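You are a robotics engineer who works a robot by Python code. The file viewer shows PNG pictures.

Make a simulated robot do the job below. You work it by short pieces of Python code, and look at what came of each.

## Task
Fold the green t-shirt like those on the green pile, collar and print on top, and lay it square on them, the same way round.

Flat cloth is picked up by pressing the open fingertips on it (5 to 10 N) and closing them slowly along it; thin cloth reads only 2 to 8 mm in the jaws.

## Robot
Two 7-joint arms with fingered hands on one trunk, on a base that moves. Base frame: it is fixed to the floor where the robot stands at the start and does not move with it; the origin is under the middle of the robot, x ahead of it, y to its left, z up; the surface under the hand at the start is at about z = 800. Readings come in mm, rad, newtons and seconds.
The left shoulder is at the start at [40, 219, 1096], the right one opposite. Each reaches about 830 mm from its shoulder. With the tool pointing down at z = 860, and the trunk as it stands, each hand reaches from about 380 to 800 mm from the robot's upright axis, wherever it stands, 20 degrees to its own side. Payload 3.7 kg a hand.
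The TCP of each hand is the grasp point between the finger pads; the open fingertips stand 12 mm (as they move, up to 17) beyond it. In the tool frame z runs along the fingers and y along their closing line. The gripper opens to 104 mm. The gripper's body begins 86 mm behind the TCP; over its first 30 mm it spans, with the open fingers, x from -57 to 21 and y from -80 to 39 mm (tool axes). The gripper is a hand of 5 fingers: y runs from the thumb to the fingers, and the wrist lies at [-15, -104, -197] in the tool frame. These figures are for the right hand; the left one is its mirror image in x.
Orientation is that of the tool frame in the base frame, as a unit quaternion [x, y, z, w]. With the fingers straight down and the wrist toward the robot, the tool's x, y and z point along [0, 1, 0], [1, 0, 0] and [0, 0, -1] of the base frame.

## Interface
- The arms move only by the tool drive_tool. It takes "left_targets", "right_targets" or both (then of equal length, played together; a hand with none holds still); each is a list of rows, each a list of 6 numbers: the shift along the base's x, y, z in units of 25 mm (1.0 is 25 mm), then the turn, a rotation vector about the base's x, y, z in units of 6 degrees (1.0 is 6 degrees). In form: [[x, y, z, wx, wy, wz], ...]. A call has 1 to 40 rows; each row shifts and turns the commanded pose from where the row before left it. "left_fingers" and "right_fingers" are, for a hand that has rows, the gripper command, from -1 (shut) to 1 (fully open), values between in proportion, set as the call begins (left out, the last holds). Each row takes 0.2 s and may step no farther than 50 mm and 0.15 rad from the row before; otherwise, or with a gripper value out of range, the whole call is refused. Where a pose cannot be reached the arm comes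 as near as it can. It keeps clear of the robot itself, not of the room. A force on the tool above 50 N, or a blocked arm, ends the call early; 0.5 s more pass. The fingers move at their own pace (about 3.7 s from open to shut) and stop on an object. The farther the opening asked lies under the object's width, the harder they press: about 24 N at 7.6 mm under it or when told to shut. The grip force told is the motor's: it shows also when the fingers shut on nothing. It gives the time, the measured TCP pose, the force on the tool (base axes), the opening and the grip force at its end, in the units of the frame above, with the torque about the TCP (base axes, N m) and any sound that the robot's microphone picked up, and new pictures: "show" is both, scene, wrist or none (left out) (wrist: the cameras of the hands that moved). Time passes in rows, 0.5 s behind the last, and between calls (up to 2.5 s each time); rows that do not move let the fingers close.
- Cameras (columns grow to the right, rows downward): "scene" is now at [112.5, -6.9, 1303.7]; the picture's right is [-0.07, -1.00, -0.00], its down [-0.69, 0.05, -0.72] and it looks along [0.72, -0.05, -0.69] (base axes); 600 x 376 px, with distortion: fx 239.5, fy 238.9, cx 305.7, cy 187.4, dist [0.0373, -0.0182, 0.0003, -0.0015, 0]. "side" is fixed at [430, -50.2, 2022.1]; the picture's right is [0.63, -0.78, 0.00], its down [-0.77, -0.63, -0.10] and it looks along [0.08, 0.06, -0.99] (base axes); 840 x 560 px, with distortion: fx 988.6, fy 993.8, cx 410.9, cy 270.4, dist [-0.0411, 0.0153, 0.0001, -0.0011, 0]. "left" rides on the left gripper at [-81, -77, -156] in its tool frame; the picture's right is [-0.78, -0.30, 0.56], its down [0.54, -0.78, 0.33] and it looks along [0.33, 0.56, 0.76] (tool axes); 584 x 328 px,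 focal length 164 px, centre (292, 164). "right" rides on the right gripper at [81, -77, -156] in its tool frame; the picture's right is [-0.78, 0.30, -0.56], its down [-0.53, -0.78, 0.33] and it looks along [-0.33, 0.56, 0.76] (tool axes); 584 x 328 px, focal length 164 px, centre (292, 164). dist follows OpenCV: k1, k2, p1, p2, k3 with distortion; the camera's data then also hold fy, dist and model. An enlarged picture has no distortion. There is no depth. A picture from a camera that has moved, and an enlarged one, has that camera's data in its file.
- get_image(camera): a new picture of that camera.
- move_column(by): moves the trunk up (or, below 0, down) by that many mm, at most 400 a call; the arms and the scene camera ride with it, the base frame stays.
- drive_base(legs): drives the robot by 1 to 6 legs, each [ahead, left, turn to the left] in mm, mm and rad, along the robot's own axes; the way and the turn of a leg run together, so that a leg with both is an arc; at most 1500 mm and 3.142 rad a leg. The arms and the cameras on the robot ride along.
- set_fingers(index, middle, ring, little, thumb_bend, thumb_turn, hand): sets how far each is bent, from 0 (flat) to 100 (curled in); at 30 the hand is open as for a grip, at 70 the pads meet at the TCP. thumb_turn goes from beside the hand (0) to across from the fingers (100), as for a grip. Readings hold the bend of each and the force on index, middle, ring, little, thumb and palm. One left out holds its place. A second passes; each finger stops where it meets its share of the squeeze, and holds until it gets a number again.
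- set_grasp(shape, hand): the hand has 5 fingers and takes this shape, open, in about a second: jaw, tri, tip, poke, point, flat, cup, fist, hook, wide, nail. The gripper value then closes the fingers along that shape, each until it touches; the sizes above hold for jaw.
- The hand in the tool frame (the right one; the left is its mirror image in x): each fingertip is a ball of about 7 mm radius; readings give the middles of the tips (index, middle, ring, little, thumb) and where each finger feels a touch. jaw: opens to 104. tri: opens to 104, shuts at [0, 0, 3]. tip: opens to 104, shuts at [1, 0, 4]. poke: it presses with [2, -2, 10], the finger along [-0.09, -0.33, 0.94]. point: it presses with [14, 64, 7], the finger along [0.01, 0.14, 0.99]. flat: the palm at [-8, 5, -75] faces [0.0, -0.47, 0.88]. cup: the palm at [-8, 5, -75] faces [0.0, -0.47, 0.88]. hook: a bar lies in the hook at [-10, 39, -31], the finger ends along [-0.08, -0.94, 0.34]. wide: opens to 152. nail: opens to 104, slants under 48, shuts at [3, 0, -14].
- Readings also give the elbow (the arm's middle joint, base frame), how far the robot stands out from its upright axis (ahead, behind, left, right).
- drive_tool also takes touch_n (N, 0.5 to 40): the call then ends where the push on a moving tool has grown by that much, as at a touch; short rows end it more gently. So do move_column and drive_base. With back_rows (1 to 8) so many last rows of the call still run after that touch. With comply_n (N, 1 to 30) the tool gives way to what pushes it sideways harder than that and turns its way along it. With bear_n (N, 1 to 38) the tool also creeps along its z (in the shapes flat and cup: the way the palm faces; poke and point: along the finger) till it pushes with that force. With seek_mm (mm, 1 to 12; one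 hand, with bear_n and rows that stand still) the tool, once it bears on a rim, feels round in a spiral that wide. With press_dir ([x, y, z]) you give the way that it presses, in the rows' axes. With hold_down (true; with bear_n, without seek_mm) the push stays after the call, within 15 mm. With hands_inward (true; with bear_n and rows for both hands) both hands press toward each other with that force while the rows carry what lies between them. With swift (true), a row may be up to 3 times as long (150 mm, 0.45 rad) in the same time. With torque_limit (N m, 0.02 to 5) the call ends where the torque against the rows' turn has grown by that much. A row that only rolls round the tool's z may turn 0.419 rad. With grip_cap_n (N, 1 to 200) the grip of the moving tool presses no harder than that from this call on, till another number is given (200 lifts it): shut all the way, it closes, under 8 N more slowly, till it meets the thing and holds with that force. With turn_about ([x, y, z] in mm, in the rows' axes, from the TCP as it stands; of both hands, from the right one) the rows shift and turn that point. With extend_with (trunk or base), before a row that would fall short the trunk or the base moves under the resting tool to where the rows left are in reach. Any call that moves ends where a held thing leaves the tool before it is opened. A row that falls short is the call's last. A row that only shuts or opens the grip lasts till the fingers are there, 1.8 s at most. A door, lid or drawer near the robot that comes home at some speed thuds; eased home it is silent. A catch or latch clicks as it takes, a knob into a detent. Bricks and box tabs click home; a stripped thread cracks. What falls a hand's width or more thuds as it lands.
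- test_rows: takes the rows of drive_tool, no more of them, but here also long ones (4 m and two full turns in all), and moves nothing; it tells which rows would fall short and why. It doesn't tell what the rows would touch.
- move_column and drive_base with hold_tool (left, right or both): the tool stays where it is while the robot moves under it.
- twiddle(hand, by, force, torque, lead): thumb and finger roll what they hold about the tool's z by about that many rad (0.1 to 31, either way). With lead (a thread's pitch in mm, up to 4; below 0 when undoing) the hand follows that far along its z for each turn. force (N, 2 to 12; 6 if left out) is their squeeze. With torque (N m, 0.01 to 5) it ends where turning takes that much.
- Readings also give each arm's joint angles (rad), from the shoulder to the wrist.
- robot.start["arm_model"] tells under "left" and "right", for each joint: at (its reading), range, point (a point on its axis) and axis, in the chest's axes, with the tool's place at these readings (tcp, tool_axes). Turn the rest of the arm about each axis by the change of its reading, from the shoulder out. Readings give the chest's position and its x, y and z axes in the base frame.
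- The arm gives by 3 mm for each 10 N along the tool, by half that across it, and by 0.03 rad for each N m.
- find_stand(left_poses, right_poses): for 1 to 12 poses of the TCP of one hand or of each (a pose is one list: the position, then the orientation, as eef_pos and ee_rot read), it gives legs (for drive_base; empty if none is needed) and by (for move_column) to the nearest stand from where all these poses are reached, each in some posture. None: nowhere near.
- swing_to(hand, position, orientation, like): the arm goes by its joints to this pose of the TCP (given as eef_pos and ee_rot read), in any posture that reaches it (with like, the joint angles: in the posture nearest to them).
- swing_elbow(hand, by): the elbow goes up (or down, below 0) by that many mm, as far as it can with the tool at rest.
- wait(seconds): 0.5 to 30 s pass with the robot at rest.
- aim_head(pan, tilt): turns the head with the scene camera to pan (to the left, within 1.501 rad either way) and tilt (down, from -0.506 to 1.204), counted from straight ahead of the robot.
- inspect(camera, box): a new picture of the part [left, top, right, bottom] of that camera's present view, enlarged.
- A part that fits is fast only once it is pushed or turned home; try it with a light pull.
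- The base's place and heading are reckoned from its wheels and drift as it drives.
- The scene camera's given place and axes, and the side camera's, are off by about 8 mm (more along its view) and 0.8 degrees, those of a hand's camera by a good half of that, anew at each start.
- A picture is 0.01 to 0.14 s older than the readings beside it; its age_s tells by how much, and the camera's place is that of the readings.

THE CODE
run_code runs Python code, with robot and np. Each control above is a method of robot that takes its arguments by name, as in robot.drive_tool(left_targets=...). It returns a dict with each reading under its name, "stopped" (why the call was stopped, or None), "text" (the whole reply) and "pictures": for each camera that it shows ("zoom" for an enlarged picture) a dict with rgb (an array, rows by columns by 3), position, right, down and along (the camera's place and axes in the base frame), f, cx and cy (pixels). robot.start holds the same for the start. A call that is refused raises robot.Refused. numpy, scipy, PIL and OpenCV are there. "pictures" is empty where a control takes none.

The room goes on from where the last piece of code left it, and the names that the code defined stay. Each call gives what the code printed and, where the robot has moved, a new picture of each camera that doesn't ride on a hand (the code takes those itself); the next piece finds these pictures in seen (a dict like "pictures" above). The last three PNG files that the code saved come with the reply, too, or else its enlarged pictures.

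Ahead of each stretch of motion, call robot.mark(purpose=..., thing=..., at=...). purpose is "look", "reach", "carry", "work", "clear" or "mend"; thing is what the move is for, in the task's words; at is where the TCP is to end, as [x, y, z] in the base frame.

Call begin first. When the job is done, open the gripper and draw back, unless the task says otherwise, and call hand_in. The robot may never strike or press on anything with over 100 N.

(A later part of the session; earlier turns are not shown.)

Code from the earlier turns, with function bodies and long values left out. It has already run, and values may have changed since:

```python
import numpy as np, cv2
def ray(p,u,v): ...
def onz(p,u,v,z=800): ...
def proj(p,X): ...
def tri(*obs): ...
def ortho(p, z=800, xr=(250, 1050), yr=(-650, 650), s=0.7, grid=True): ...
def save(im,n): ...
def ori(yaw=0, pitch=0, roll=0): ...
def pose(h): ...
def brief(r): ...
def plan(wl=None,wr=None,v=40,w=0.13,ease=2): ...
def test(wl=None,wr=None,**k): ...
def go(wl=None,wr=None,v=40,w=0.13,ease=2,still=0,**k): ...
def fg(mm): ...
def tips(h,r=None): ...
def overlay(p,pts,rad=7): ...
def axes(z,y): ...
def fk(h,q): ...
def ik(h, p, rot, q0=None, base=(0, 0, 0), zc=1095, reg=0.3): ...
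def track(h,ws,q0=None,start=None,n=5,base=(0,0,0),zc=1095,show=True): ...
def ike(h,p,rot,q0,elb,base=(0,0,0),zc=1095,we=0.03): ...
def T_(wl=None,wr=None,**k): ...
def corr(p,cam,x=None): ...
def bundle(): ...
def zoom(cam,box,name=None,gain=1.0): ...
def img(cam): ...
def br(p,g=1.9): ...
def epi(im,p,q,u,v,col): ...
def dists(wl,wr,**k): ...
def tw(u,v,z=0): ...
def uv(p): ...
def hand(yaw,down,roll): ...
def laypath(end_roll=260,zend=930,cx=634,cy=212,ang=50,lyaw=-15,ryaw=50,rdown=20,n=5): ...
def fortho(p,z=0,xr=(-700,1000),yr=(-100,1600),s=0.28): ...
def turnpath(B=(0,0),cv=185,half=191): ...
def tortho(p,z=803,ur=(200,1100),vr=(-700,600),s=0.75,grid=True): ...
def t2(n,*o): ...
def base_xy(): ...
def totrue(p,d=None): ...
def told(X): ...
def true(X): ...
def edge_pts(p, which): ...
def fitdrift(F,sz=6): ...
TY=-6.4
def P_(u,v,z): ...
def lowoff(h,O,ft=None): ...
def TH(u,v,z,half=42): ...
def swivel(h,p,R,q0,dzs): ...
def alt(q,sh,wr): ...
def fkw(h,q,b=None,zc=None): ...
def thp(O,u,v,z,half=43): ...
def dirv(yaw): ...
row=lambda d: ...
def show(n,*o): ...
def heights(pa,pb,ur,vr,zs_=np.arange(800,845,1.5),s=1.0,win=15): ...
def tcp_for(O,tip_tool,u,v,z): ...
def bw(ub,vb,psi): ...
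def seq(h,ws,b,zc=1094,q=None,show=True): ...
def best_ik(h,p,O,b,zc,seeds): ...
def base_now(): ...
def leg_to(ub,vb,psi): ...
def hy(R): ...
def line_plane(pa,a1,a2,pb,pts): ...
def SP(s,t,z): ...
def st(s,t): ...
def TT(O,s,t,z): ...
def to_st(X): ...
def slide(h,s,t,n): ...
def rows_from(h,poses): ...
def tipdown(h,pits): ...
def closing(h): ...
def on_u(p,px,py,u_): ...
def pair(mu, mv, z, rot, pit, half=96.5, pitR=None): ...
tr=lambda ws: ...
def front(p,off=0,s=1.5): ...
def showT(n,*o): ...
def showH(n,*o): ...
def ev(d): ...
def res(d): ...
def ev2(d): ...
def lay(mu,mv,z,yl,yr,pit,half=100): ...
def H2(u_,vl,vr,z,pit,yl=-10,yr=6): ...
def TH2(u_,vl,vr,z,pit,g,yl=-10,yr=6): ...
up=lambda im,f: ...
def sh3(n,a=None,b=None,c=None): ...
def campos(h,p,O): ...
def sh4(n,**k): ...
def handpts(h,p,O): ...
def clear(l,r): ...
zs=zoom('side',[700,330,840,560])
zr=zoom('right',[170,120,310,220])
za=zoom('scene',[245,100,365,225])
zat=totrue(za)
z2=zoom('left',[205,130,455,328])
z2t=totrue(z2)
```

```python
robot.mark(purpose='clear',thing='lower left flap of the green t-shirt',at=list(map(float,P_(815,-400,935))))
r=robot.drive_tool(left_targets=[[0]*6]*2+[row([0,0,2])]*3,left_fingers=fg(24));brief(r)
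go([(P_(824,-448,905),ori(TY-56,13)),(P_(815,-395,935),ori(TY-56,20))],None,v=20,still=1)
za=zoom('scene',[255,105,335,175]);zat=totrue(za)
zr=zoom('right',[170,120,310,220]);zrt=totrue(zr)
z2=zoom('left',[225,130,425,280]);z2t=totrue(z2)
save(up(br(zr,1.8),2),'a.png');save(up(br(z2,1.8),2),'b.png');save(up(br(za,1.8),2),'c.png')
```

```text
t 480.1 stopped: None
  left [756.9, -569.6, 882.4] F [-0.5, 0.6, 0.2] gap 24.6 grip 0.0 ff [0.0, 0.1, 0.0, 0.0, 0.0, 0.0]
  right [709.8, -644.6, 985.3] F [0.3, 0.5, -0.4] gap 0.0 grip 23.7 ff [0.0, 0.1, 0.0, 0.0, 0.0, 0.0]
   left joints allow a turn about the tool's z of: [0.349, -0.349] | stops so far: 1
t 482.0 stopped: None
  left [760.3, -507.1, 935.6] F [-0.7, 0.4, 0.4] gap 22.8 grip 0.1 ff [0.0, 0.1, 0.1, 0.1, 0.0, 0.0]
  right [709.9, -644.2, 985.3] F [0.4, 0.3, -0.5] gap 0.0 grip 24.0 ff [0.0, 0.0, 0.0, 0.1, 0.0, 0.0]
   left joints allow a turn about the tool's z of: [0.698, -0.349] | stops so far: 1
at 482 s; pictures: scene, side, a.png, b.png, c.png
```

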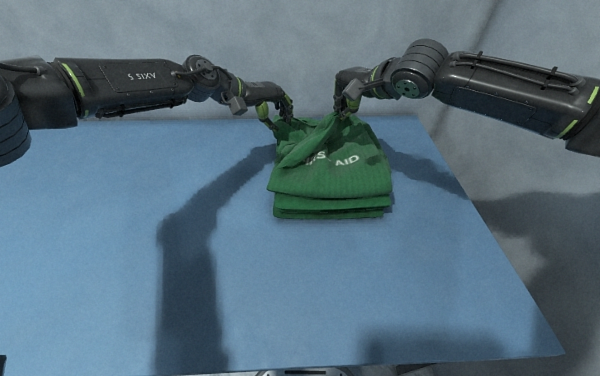

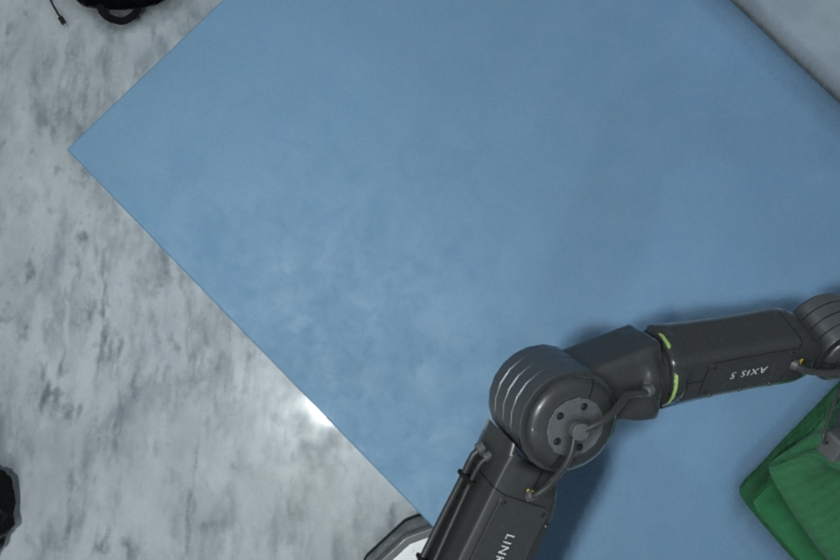

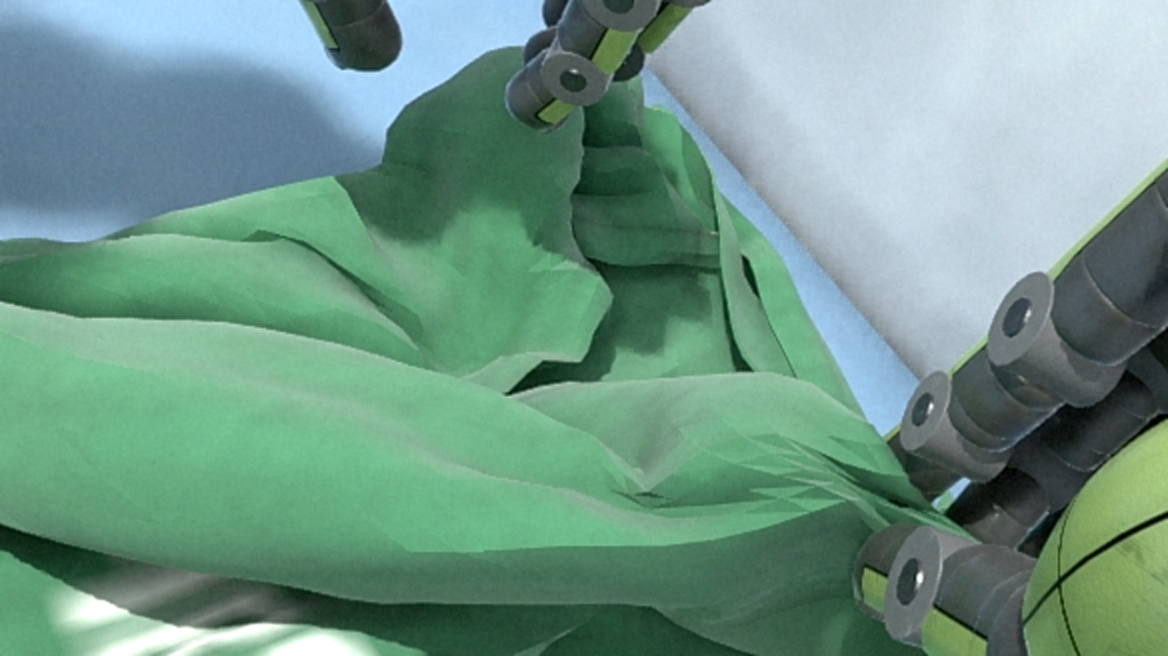

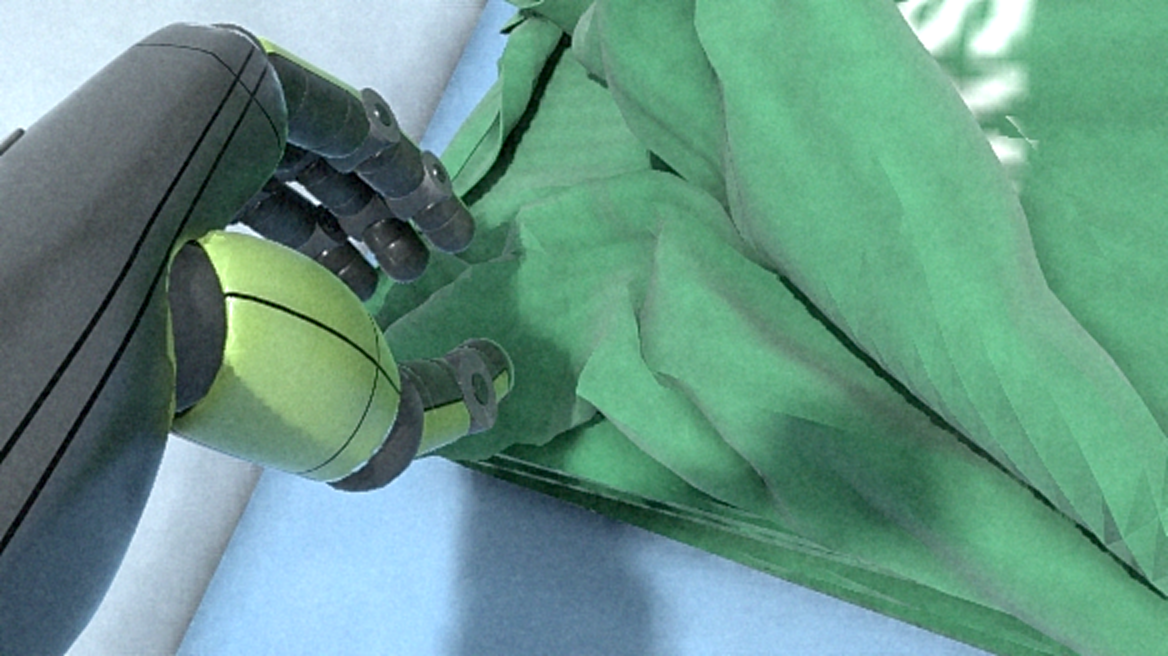

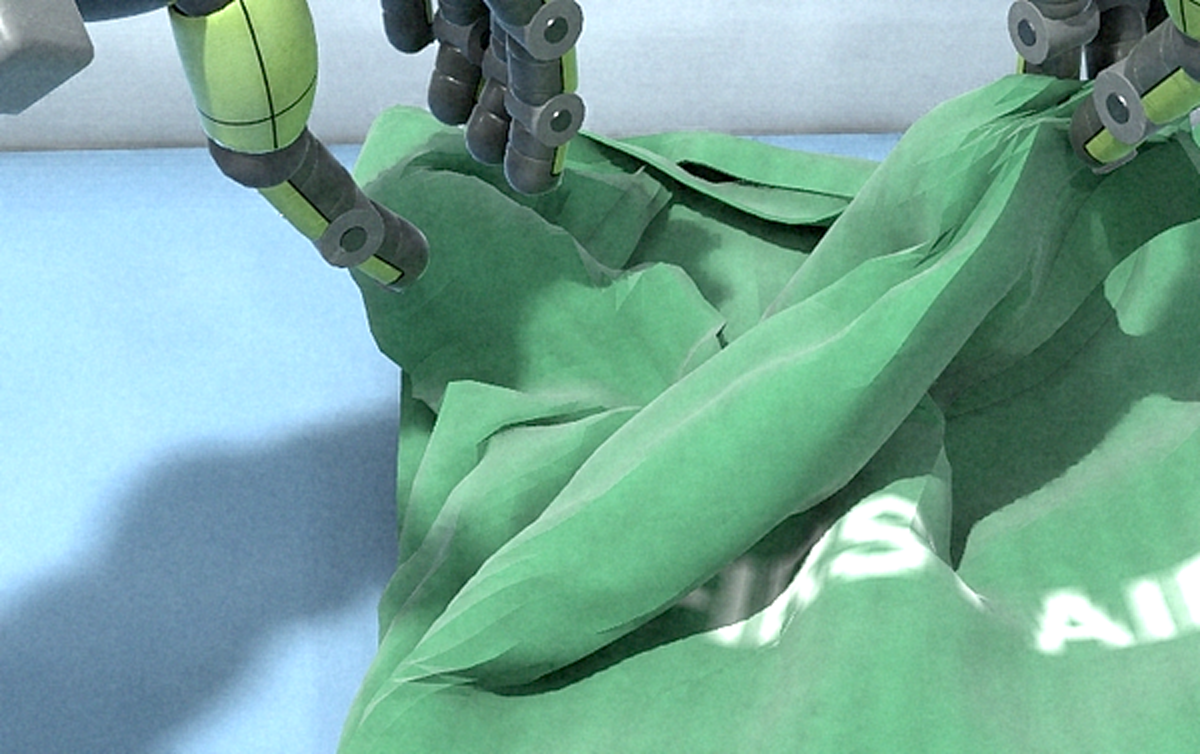

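```python
def sh5(n,a=None,r=None,l=None):
    show(n,*[(p,x[0]/2,x[1]/2) for p,x in ((zat,a),(zrt,r),(z2t,l)) if x is not None])
sh5('flap corner',(672,264),(612,293),(520,207))
sh5('flap corner2',(724,320),(582,361),(585,183))
sh5('pleat notch',(610,278),(590,268),(512,252))
sh5('peak',(449,381),(333,177),(578,390))
sh5('peak2',(480,440),(255,235),(655,372))
sh5('pleat top',(445,170),(583,110),None)
sh5('bulge',(380,350),(388,135),(540,445))
sh5('band end',(670,197),(718,265),None)
zc=zoom('scene',[255,165,315,225]);zct=totrue(zc)
pl=totrue(img('left'));q=proj(pl,tw(640,-370,860))[0];print(q)
zs=zoom('side',[730,420,840,560])
save(up(br(zc,1.6),2),'a.png');save(br(zs,1.5),'b.png');save(up(br(pl,1.6),2),'c.png')
```

```text
flap corner [ 846.4 -450.1  891.9] [0.9 1.7 1.1]
flap corner2 [ 825.4 -462.7  888.4] [0.5 2.1 1.7]
pleat notch [ 853.  -436.1  883. ] [3.3 3.7 3.1]
peak [ 802.8 -391.7  887.2] [0.2 2.1 1.9]
peak2 [ 779.4 -400.3  886.6] [0.4 0.2 0.3]
pleat top [ 897.  -387.9  887.4] [1.5 1.5]
bulge [ 825.3 -376.2  878.4] [4.6 8.2 9.3]
band end [ 920.3 -449.4  865.8] [1.9 1.9]
[578.38 328.91]
at 482 s; pictures: a.png, b.png, c.png
```

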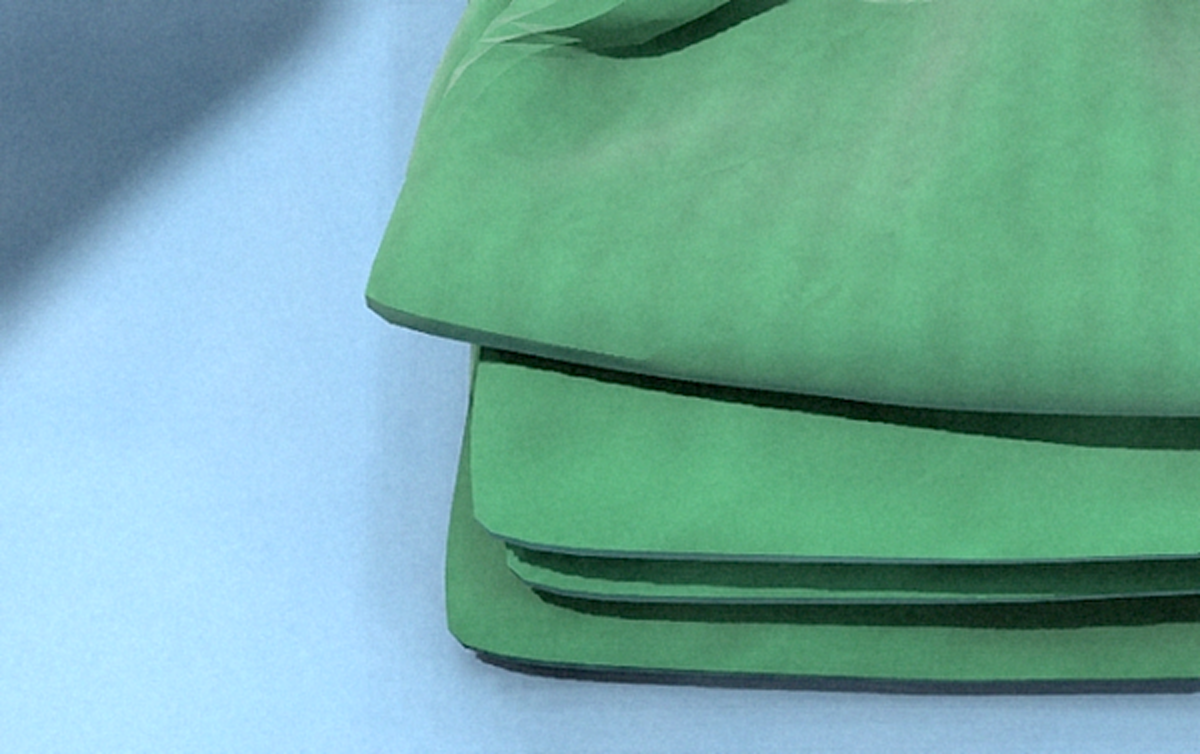

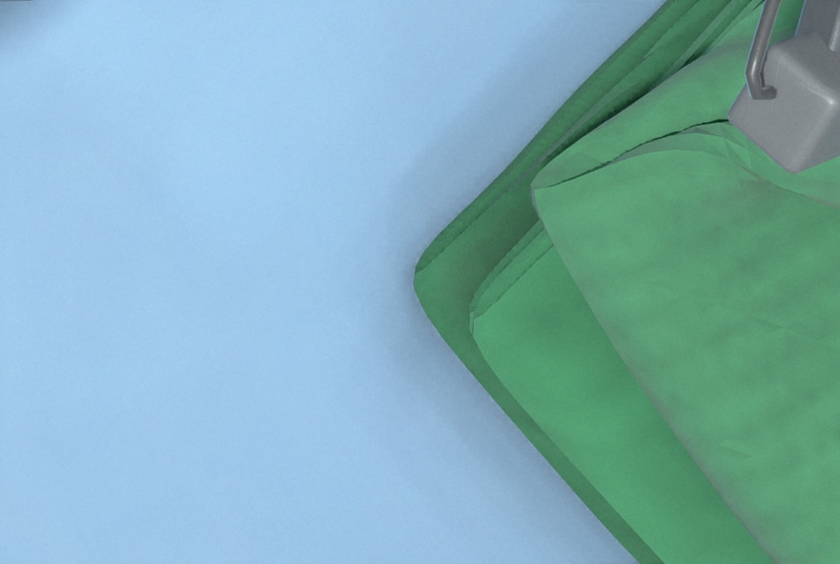

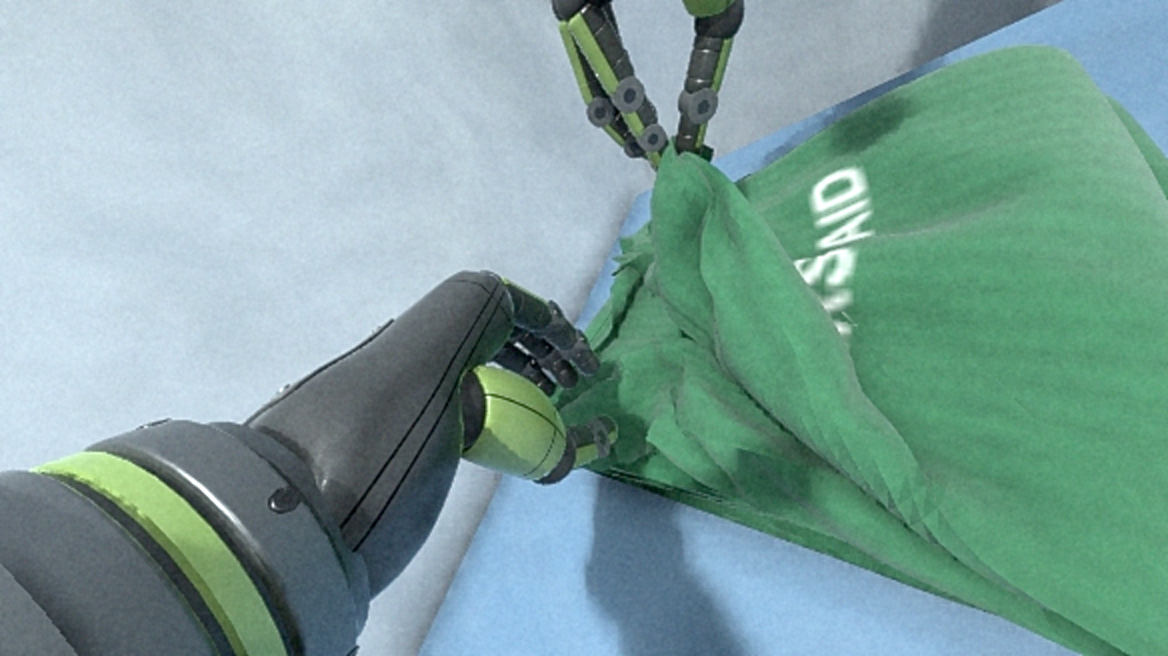

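```python
show('corner',(zct,367/2,300/2),(zs,533,192))
show('pile top corner',(zct,478/2,524/2),(zs,472,322))
show('pile bottom corner',(zct,452/2,638/2),(zs,415,277))
Oc=ori(TY-35,48)
wl=[(P_(740,-345,940),ori(TY-46,32)),(P_(645,-330,900),Oc),(P_(636,-345,868),Oc),(P_(660,-372,868),Oc),(P_(612,-376,868),ori(TY-25,45))]
t=T_(wl,None);print(t['text'][:400])
b=bw(*base_now())
q,o=seq('left',[tuple(uv(true(p)))+(O,) for p,O in wl],b)
```

```text
corner [ 645.5 -361.   865. ] [0.8 0.8]
pile top corner [ 609.6 -381.7  841.5] [0.9 0.9]
pile bottom corner [ 612.6 -372.9  801.5] [1.3 1.3]
11 11 every row is in reach
every row is in reach
left fingertips at the last pose, as now bent (base frame): [[573.0, -473.0, 879.0], [581.0, -459.0, 879.0], [588.0, -444.0, 881.0], [590.0, -427.0, 892.0], [552.0, -454.0, 852.0]]
   l (np.float64(739.9999999999999), np.float64(-345.00000000000006), np.float64(939.9999999999998)) [ 1.92  0.8  -2.21  1.74 -0.46 -0.06  2.24] e 0 elb [ 425.   -4. 1164.]
   l (np.float64(644.9999999999997), np.float64(-330.0), np.float64(899.9999999999998)) [ 1.63  1.04 -2.19  2.19 -0.77 -0.73  2.2 ] e 0 elb [ 380.   46. 1094.]
   l (np.float64(635.9999999999999), np.float64(-345.0), np.float64(867.9999999999998)) [ 1.53  0.97 -2.2   2.16 -0.83 -0.83  2.21] e 0 elb [ 397.   32. 1075.]
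   l (np.float64(659.9999999999999), np.float64(-372.0), np.float64(867.9999999999998)) [ 1.53  0.85 -2.17  2.08 -0.75 -0.84  2.2 ] e 0 elb [ 425.    7. 1074.]
   l (np.float64(611.9999999999998), np.float64(-376.0000000000001), np.float64(867.9999999999998)) [ 1.49  0.78 -2.17  2.3  -0.52 -1.22  1.98] e 0 elb [ 439.  -10. 1065.]
at 482 s; pictures: scene, side
```

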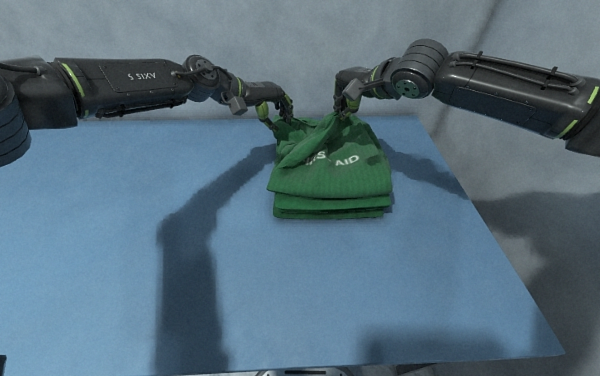

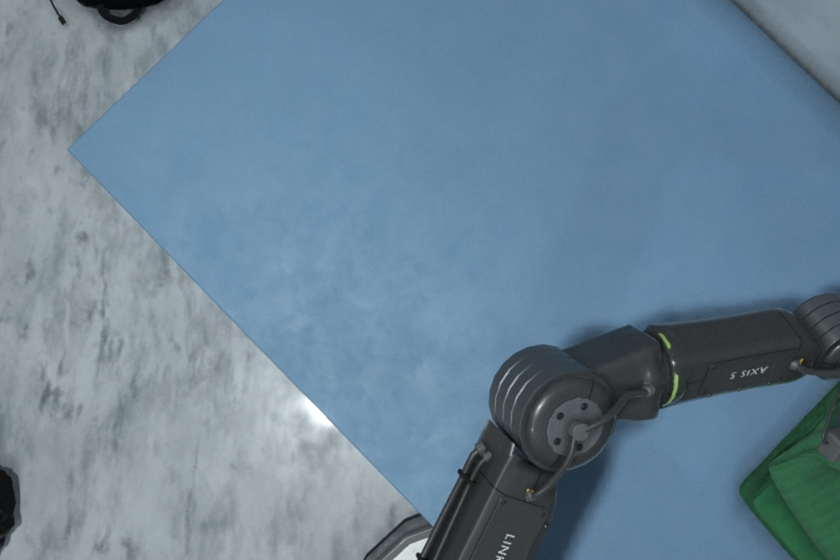

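```python
Oc=ori(TY-35,50)
robot.mark(purpose='mend',thing='near left corner of the green t-shirt',at=list(map(float,P_(663,-373,869))))
go([(P_(740,-345,938),ori(TY-46,33)),(P_(655,-328,897),ori(TY-37,48)),(P_(638,-345,870),Oc)],None,v=32,left_fingers=fg(38),still=1)
print([uv(true(x)).round() for x in tips('left')])
zc=zoom('scene',[235,160,315,225]);zct=totrue(zc)
z2=zoom('left',[245,130,425,260]);z2t=totrue(z2)
save(up(br(zc,1.6),2),'a.png');save(up(br(z2,1.8),2),'b.png')
```

```text
t 485.0 stopped: None
  left [592.7, -432.5, 870.2] F [-1.1, 0.8, 0.8] gap 35.9 grip 0.1 ff [0.0, 0.0, 0.0, 0.0, 0.1, 0.0]
  right [709.9, -643.7, 985.6] F [0.4, 0.3, -0.5] gap 0.0 grip 23.8 ff [0.0, 0.1, 0.0, 0.0, 0.0, 0.0]
   left joints allow a turn about the tool's z of: [1.396, -2.094] | stops so far: 1
[array([ 651., -361.,  888.]), array([ 662., -346.,  887.]), array([ 668., -331.,  890.]), array([ 671., -314.,  900.]), array([ 627., -336.,  848.])]
at 485 s; pictures: scene, side, a.png, b.png
```

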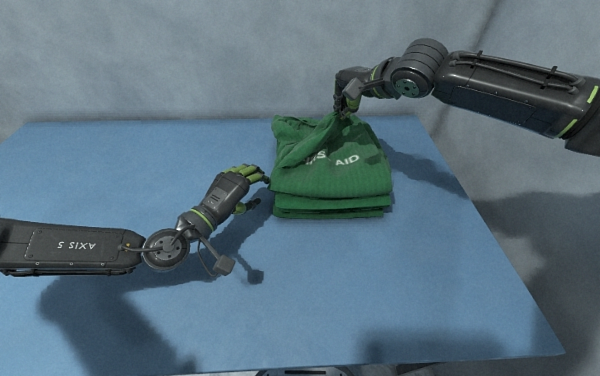

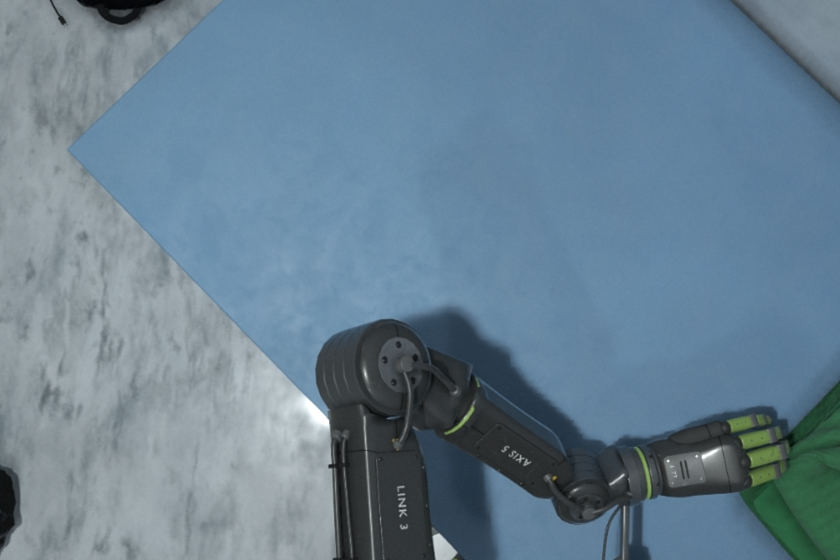

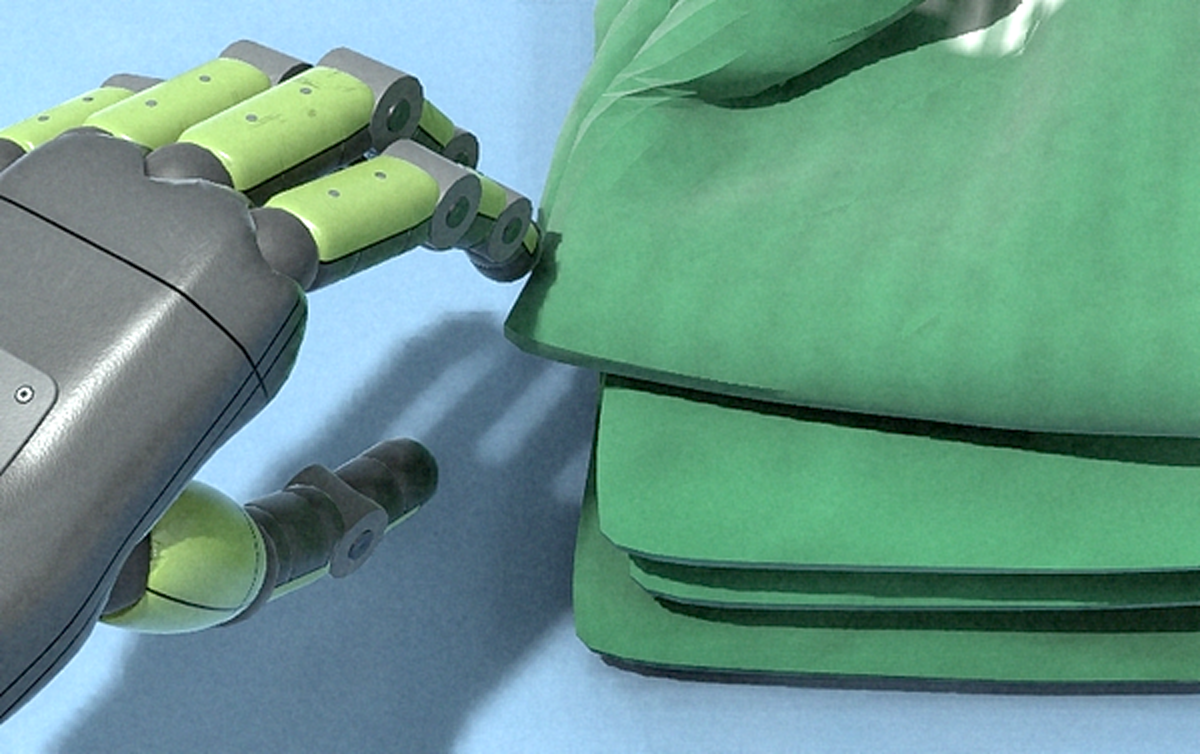

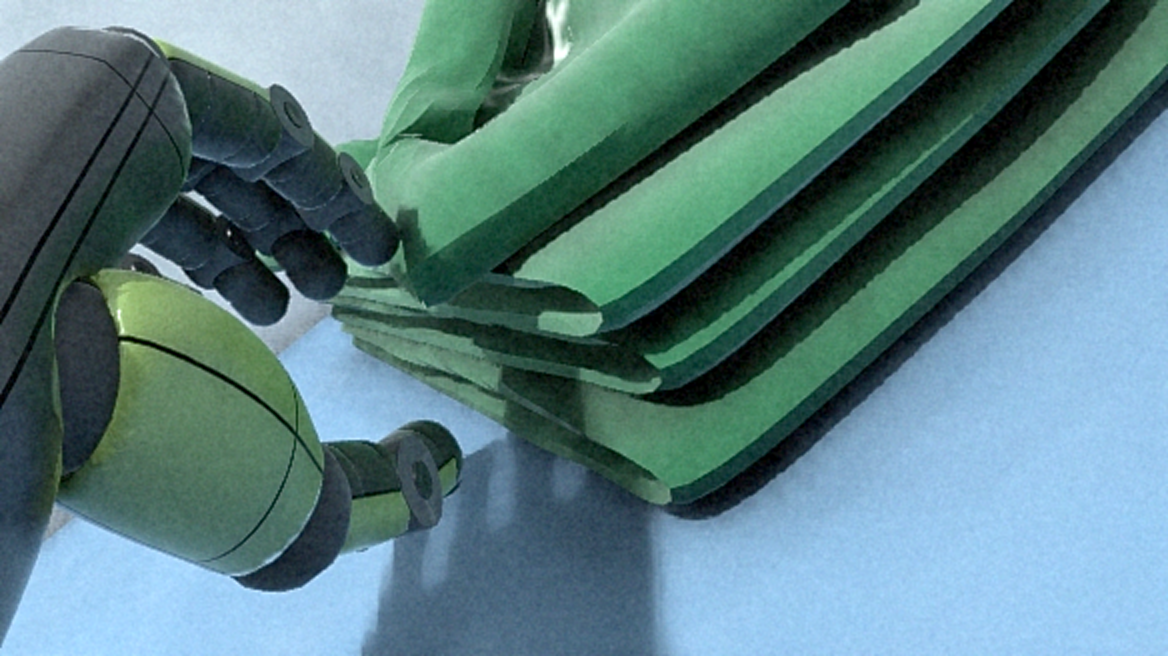

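```python
show('corner',(zct,505/2,332/2),(z2t,422/2,290/2));show('pile corner',(zct,607/2,542/2),(z2t,603/2,322/2));show('thumb',(zct,408/2,468/2),(z2t,428/2,455/2))
go([(P_(663,-372,870),Oc)],None,v=10,still=1,touch_n=4)
print([uv(true(x)).round() for x in tips('left')])
zc=zoom('scene',[245,165,305,215]);zct=totrue(zc)
z2=zoom('left',[255,140,385,230]);z2t=totrue(z2)
save(up(br(zc,1.6),2),'a.png');save(up(br(z2,2.0),2),'b.png')
```

```text
corner [ 640.7 -361.5  869.9] [0.8 0.8]
pile corner [ 603.4 -381.   849.5] [2.3 2.3]
thumb [ 627.6 -339.   843.4] [1.1 1.1]
t 487.2 stopped: None
  left [612.4, -463.9, 870.3] F [-1.0, 0.9, 0.5] gap 35.9 grip 0.0 ff [0.1, 0.1, 0.0, 0.0, 0.0, 0.0]
  right [709.8, -643.8, 985.6] F [0.3, 0.2, -0.6] gap 0.0 grip 24.3 ff [0.1, 0.1, 0.1, 0.0, 0.0, 0.0]
   left joints allow a turn about the tool's z of: [1.571, -2.269] | stops so far: 1
[array([ 675., -389.,  888.]), array([ 685., -374.,  887.]), array([ 692., -359.,  890.]), array([ 695., -342.,  900.]), array([ 651., -364.,  848.])]
at 487 s; pictures: scene, side, a.png, b.png
```

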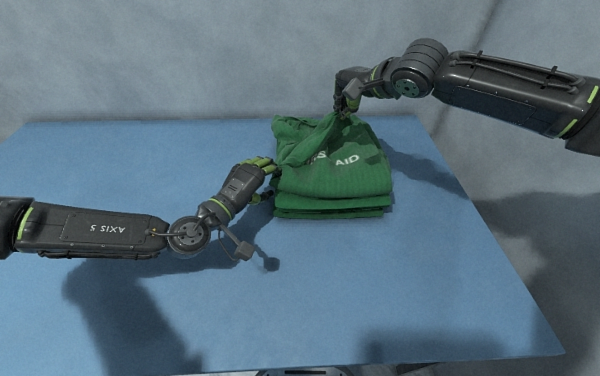

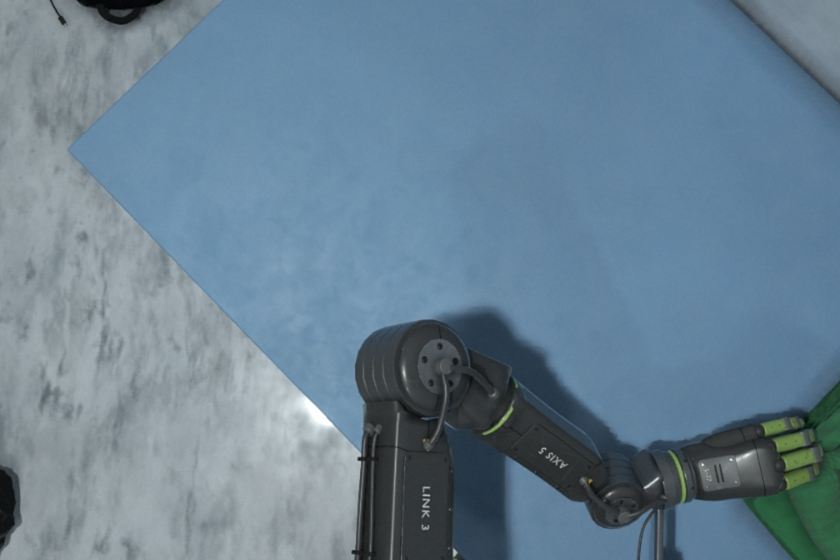

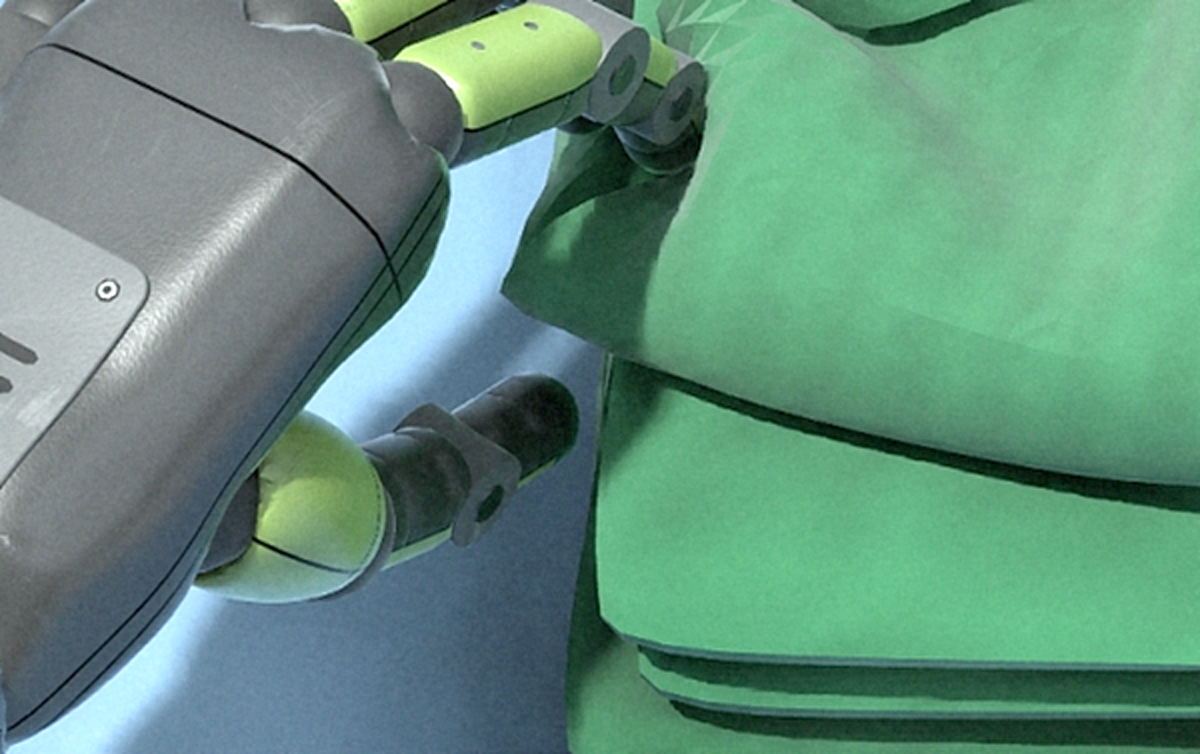

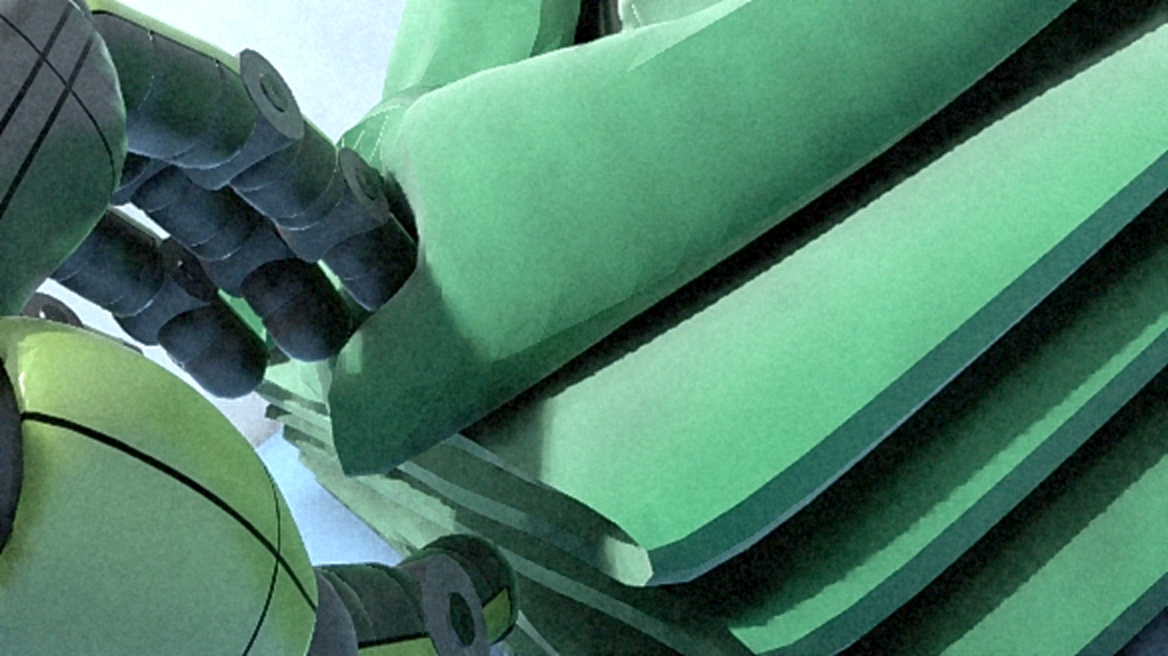

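```python
show('corner',(zct,502/2,292/2),(z2t,345/2,470/2))
d=P_(668,-372,874)-pose('left')[0]
r=robot.drive_tool(left_targets=[row(d/3)]*3+[[0]*6]*6,left_fingers=-1);brief(r);print(r['left_fingertips'])
go([(P_(650,-373,873),ori(TY-32,49))],[(P_(792,-515,986),ori(TY+24,20))],v=10,still=1)
zc=zoom('scene',[245,165,305,215]);zct=totrue(zc)
z2=zoom('left',[255,140,385,230]);z2t=totrue(z2)
save(up(br(zc,1.6),2),'a.png');save(up(br(z2,2.0),2),'b.png')
```

```text
corner [ 656.6 -363.4  867.5] [1.5 1.5]
t 489.5 stopped: None
  left [617.9, -463.7, 874.8] F [-1.2, 1.4, 3.0] gap 0.0 grip 24.1 ff [0.1, 0.0, 0.0, 0.0, 1.1, 0.0]
  right [709.8, -643.8, 985.6] F [0.5, 0.4, -0.7] gap 0.0 grip 23.5 ff [0.0, 0.1, 0.0, 0.1, 0.1, 0.0]
   left joints allow a turn about the tool's z of: [1.396, -2.269] | stops so far: 1
[[-5.1, 5.3, 4.8], [11.4, 4.8, 4.8], [26.8, -1.3, 1.0], [42.9, 2.9, -12.3], [2.7, -8.7, 2.8]]
t 491.5 stopped: None
  left [600.7, -462.3, 873.4] F [-0.5, 0.7, 4.3] gap 0.0 grip 23.8 ff [0.0, 0.1, 0.0, 0.0, 0.2, 0.0]
  right [721.1, -623.2, 986.5] F [0.4, 0.1, -0.6] gap 0.0 grip 23.5 ff [0.0, 0.0, 0.0, 0.0, 0.1, 0.0]
   left joints allow a turn about the tool's z of: [0.873, -1.92] | right joints allow a turn about the tool's z of: [2.269, -0.175] | stops so far: 1
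at 491 s; pictures: scene, side, a.png, b.png
```

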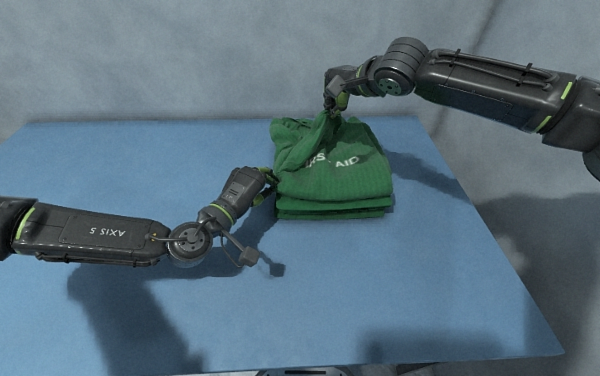

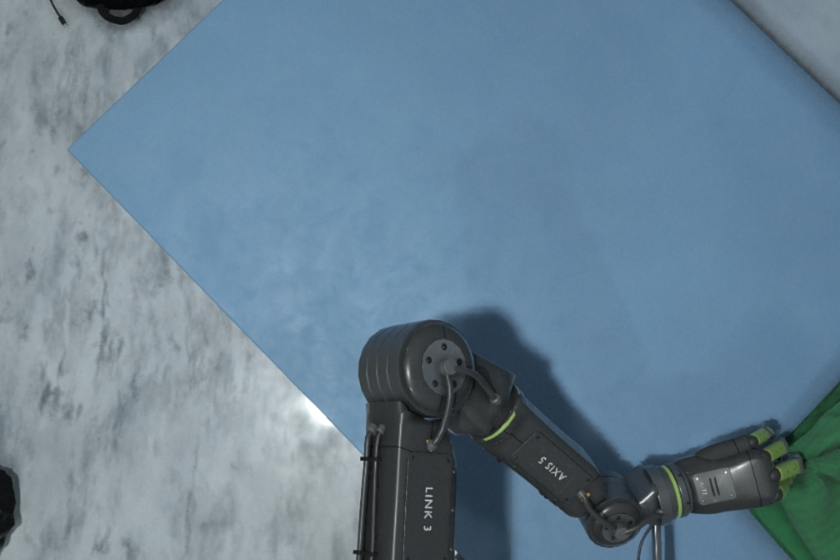

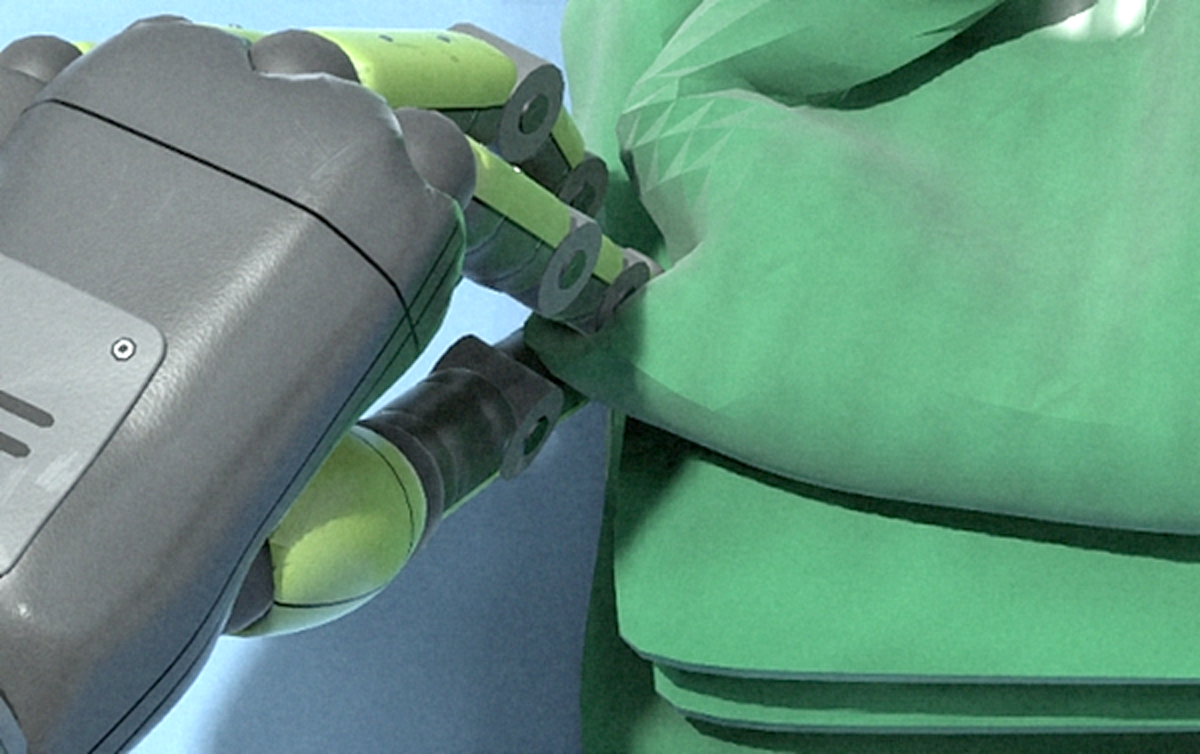

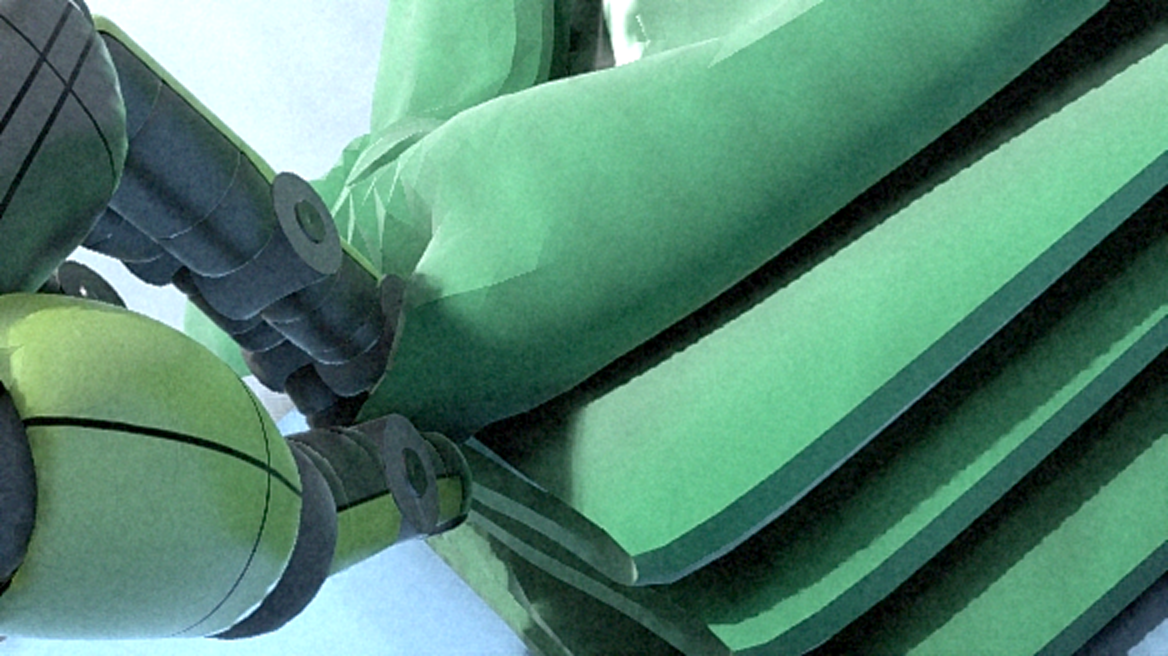

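```python
go([(P_(646,-373,882),ori(TY-31,49)),(P_(619,-377,882),ori(TY-25,48))],[(P_(796,-510,986),ori(TY+24,20)),(P_(800,-500,985),ori(TY+24,20))],v=9,still=1)
za=zoom('scene',[240,100,420,228]);zat=totrue(za)
zr=zoom('right',[60,110,330,280]);zrt=totrue(zr)
save(tortho(zat,870,(560,980),(-710,-300),2),'a.png');save(up(br(zr,1.7),2),'b.png');save(up(br(za,1.5),2),'c.png')
```

```text
t 493.2 stopped: None
  left [567.8, -462.3, 880.3] F [-0.2, 0.4, 0.6] gap 0.0 grip 11.4 ff [0.0, 0.0, 0.0, 0.1, 0.0, 0.1]
  right [731.3, -609.2, 984.7] F [0.5, 0.5, -0.5] gap 0.0 grip 24.0 ff [0.0, 0.1, 0.1, 0.1, 0.1, 0.0]
   left joints allow a turn about the tool's z of: [5.411, -1.745] | right joints allow a turn about the tool's z of: [2.094, -0.175] | stops so far: 1
at 493 s; pictures: scene, side, a.png, b.png, c.png
```

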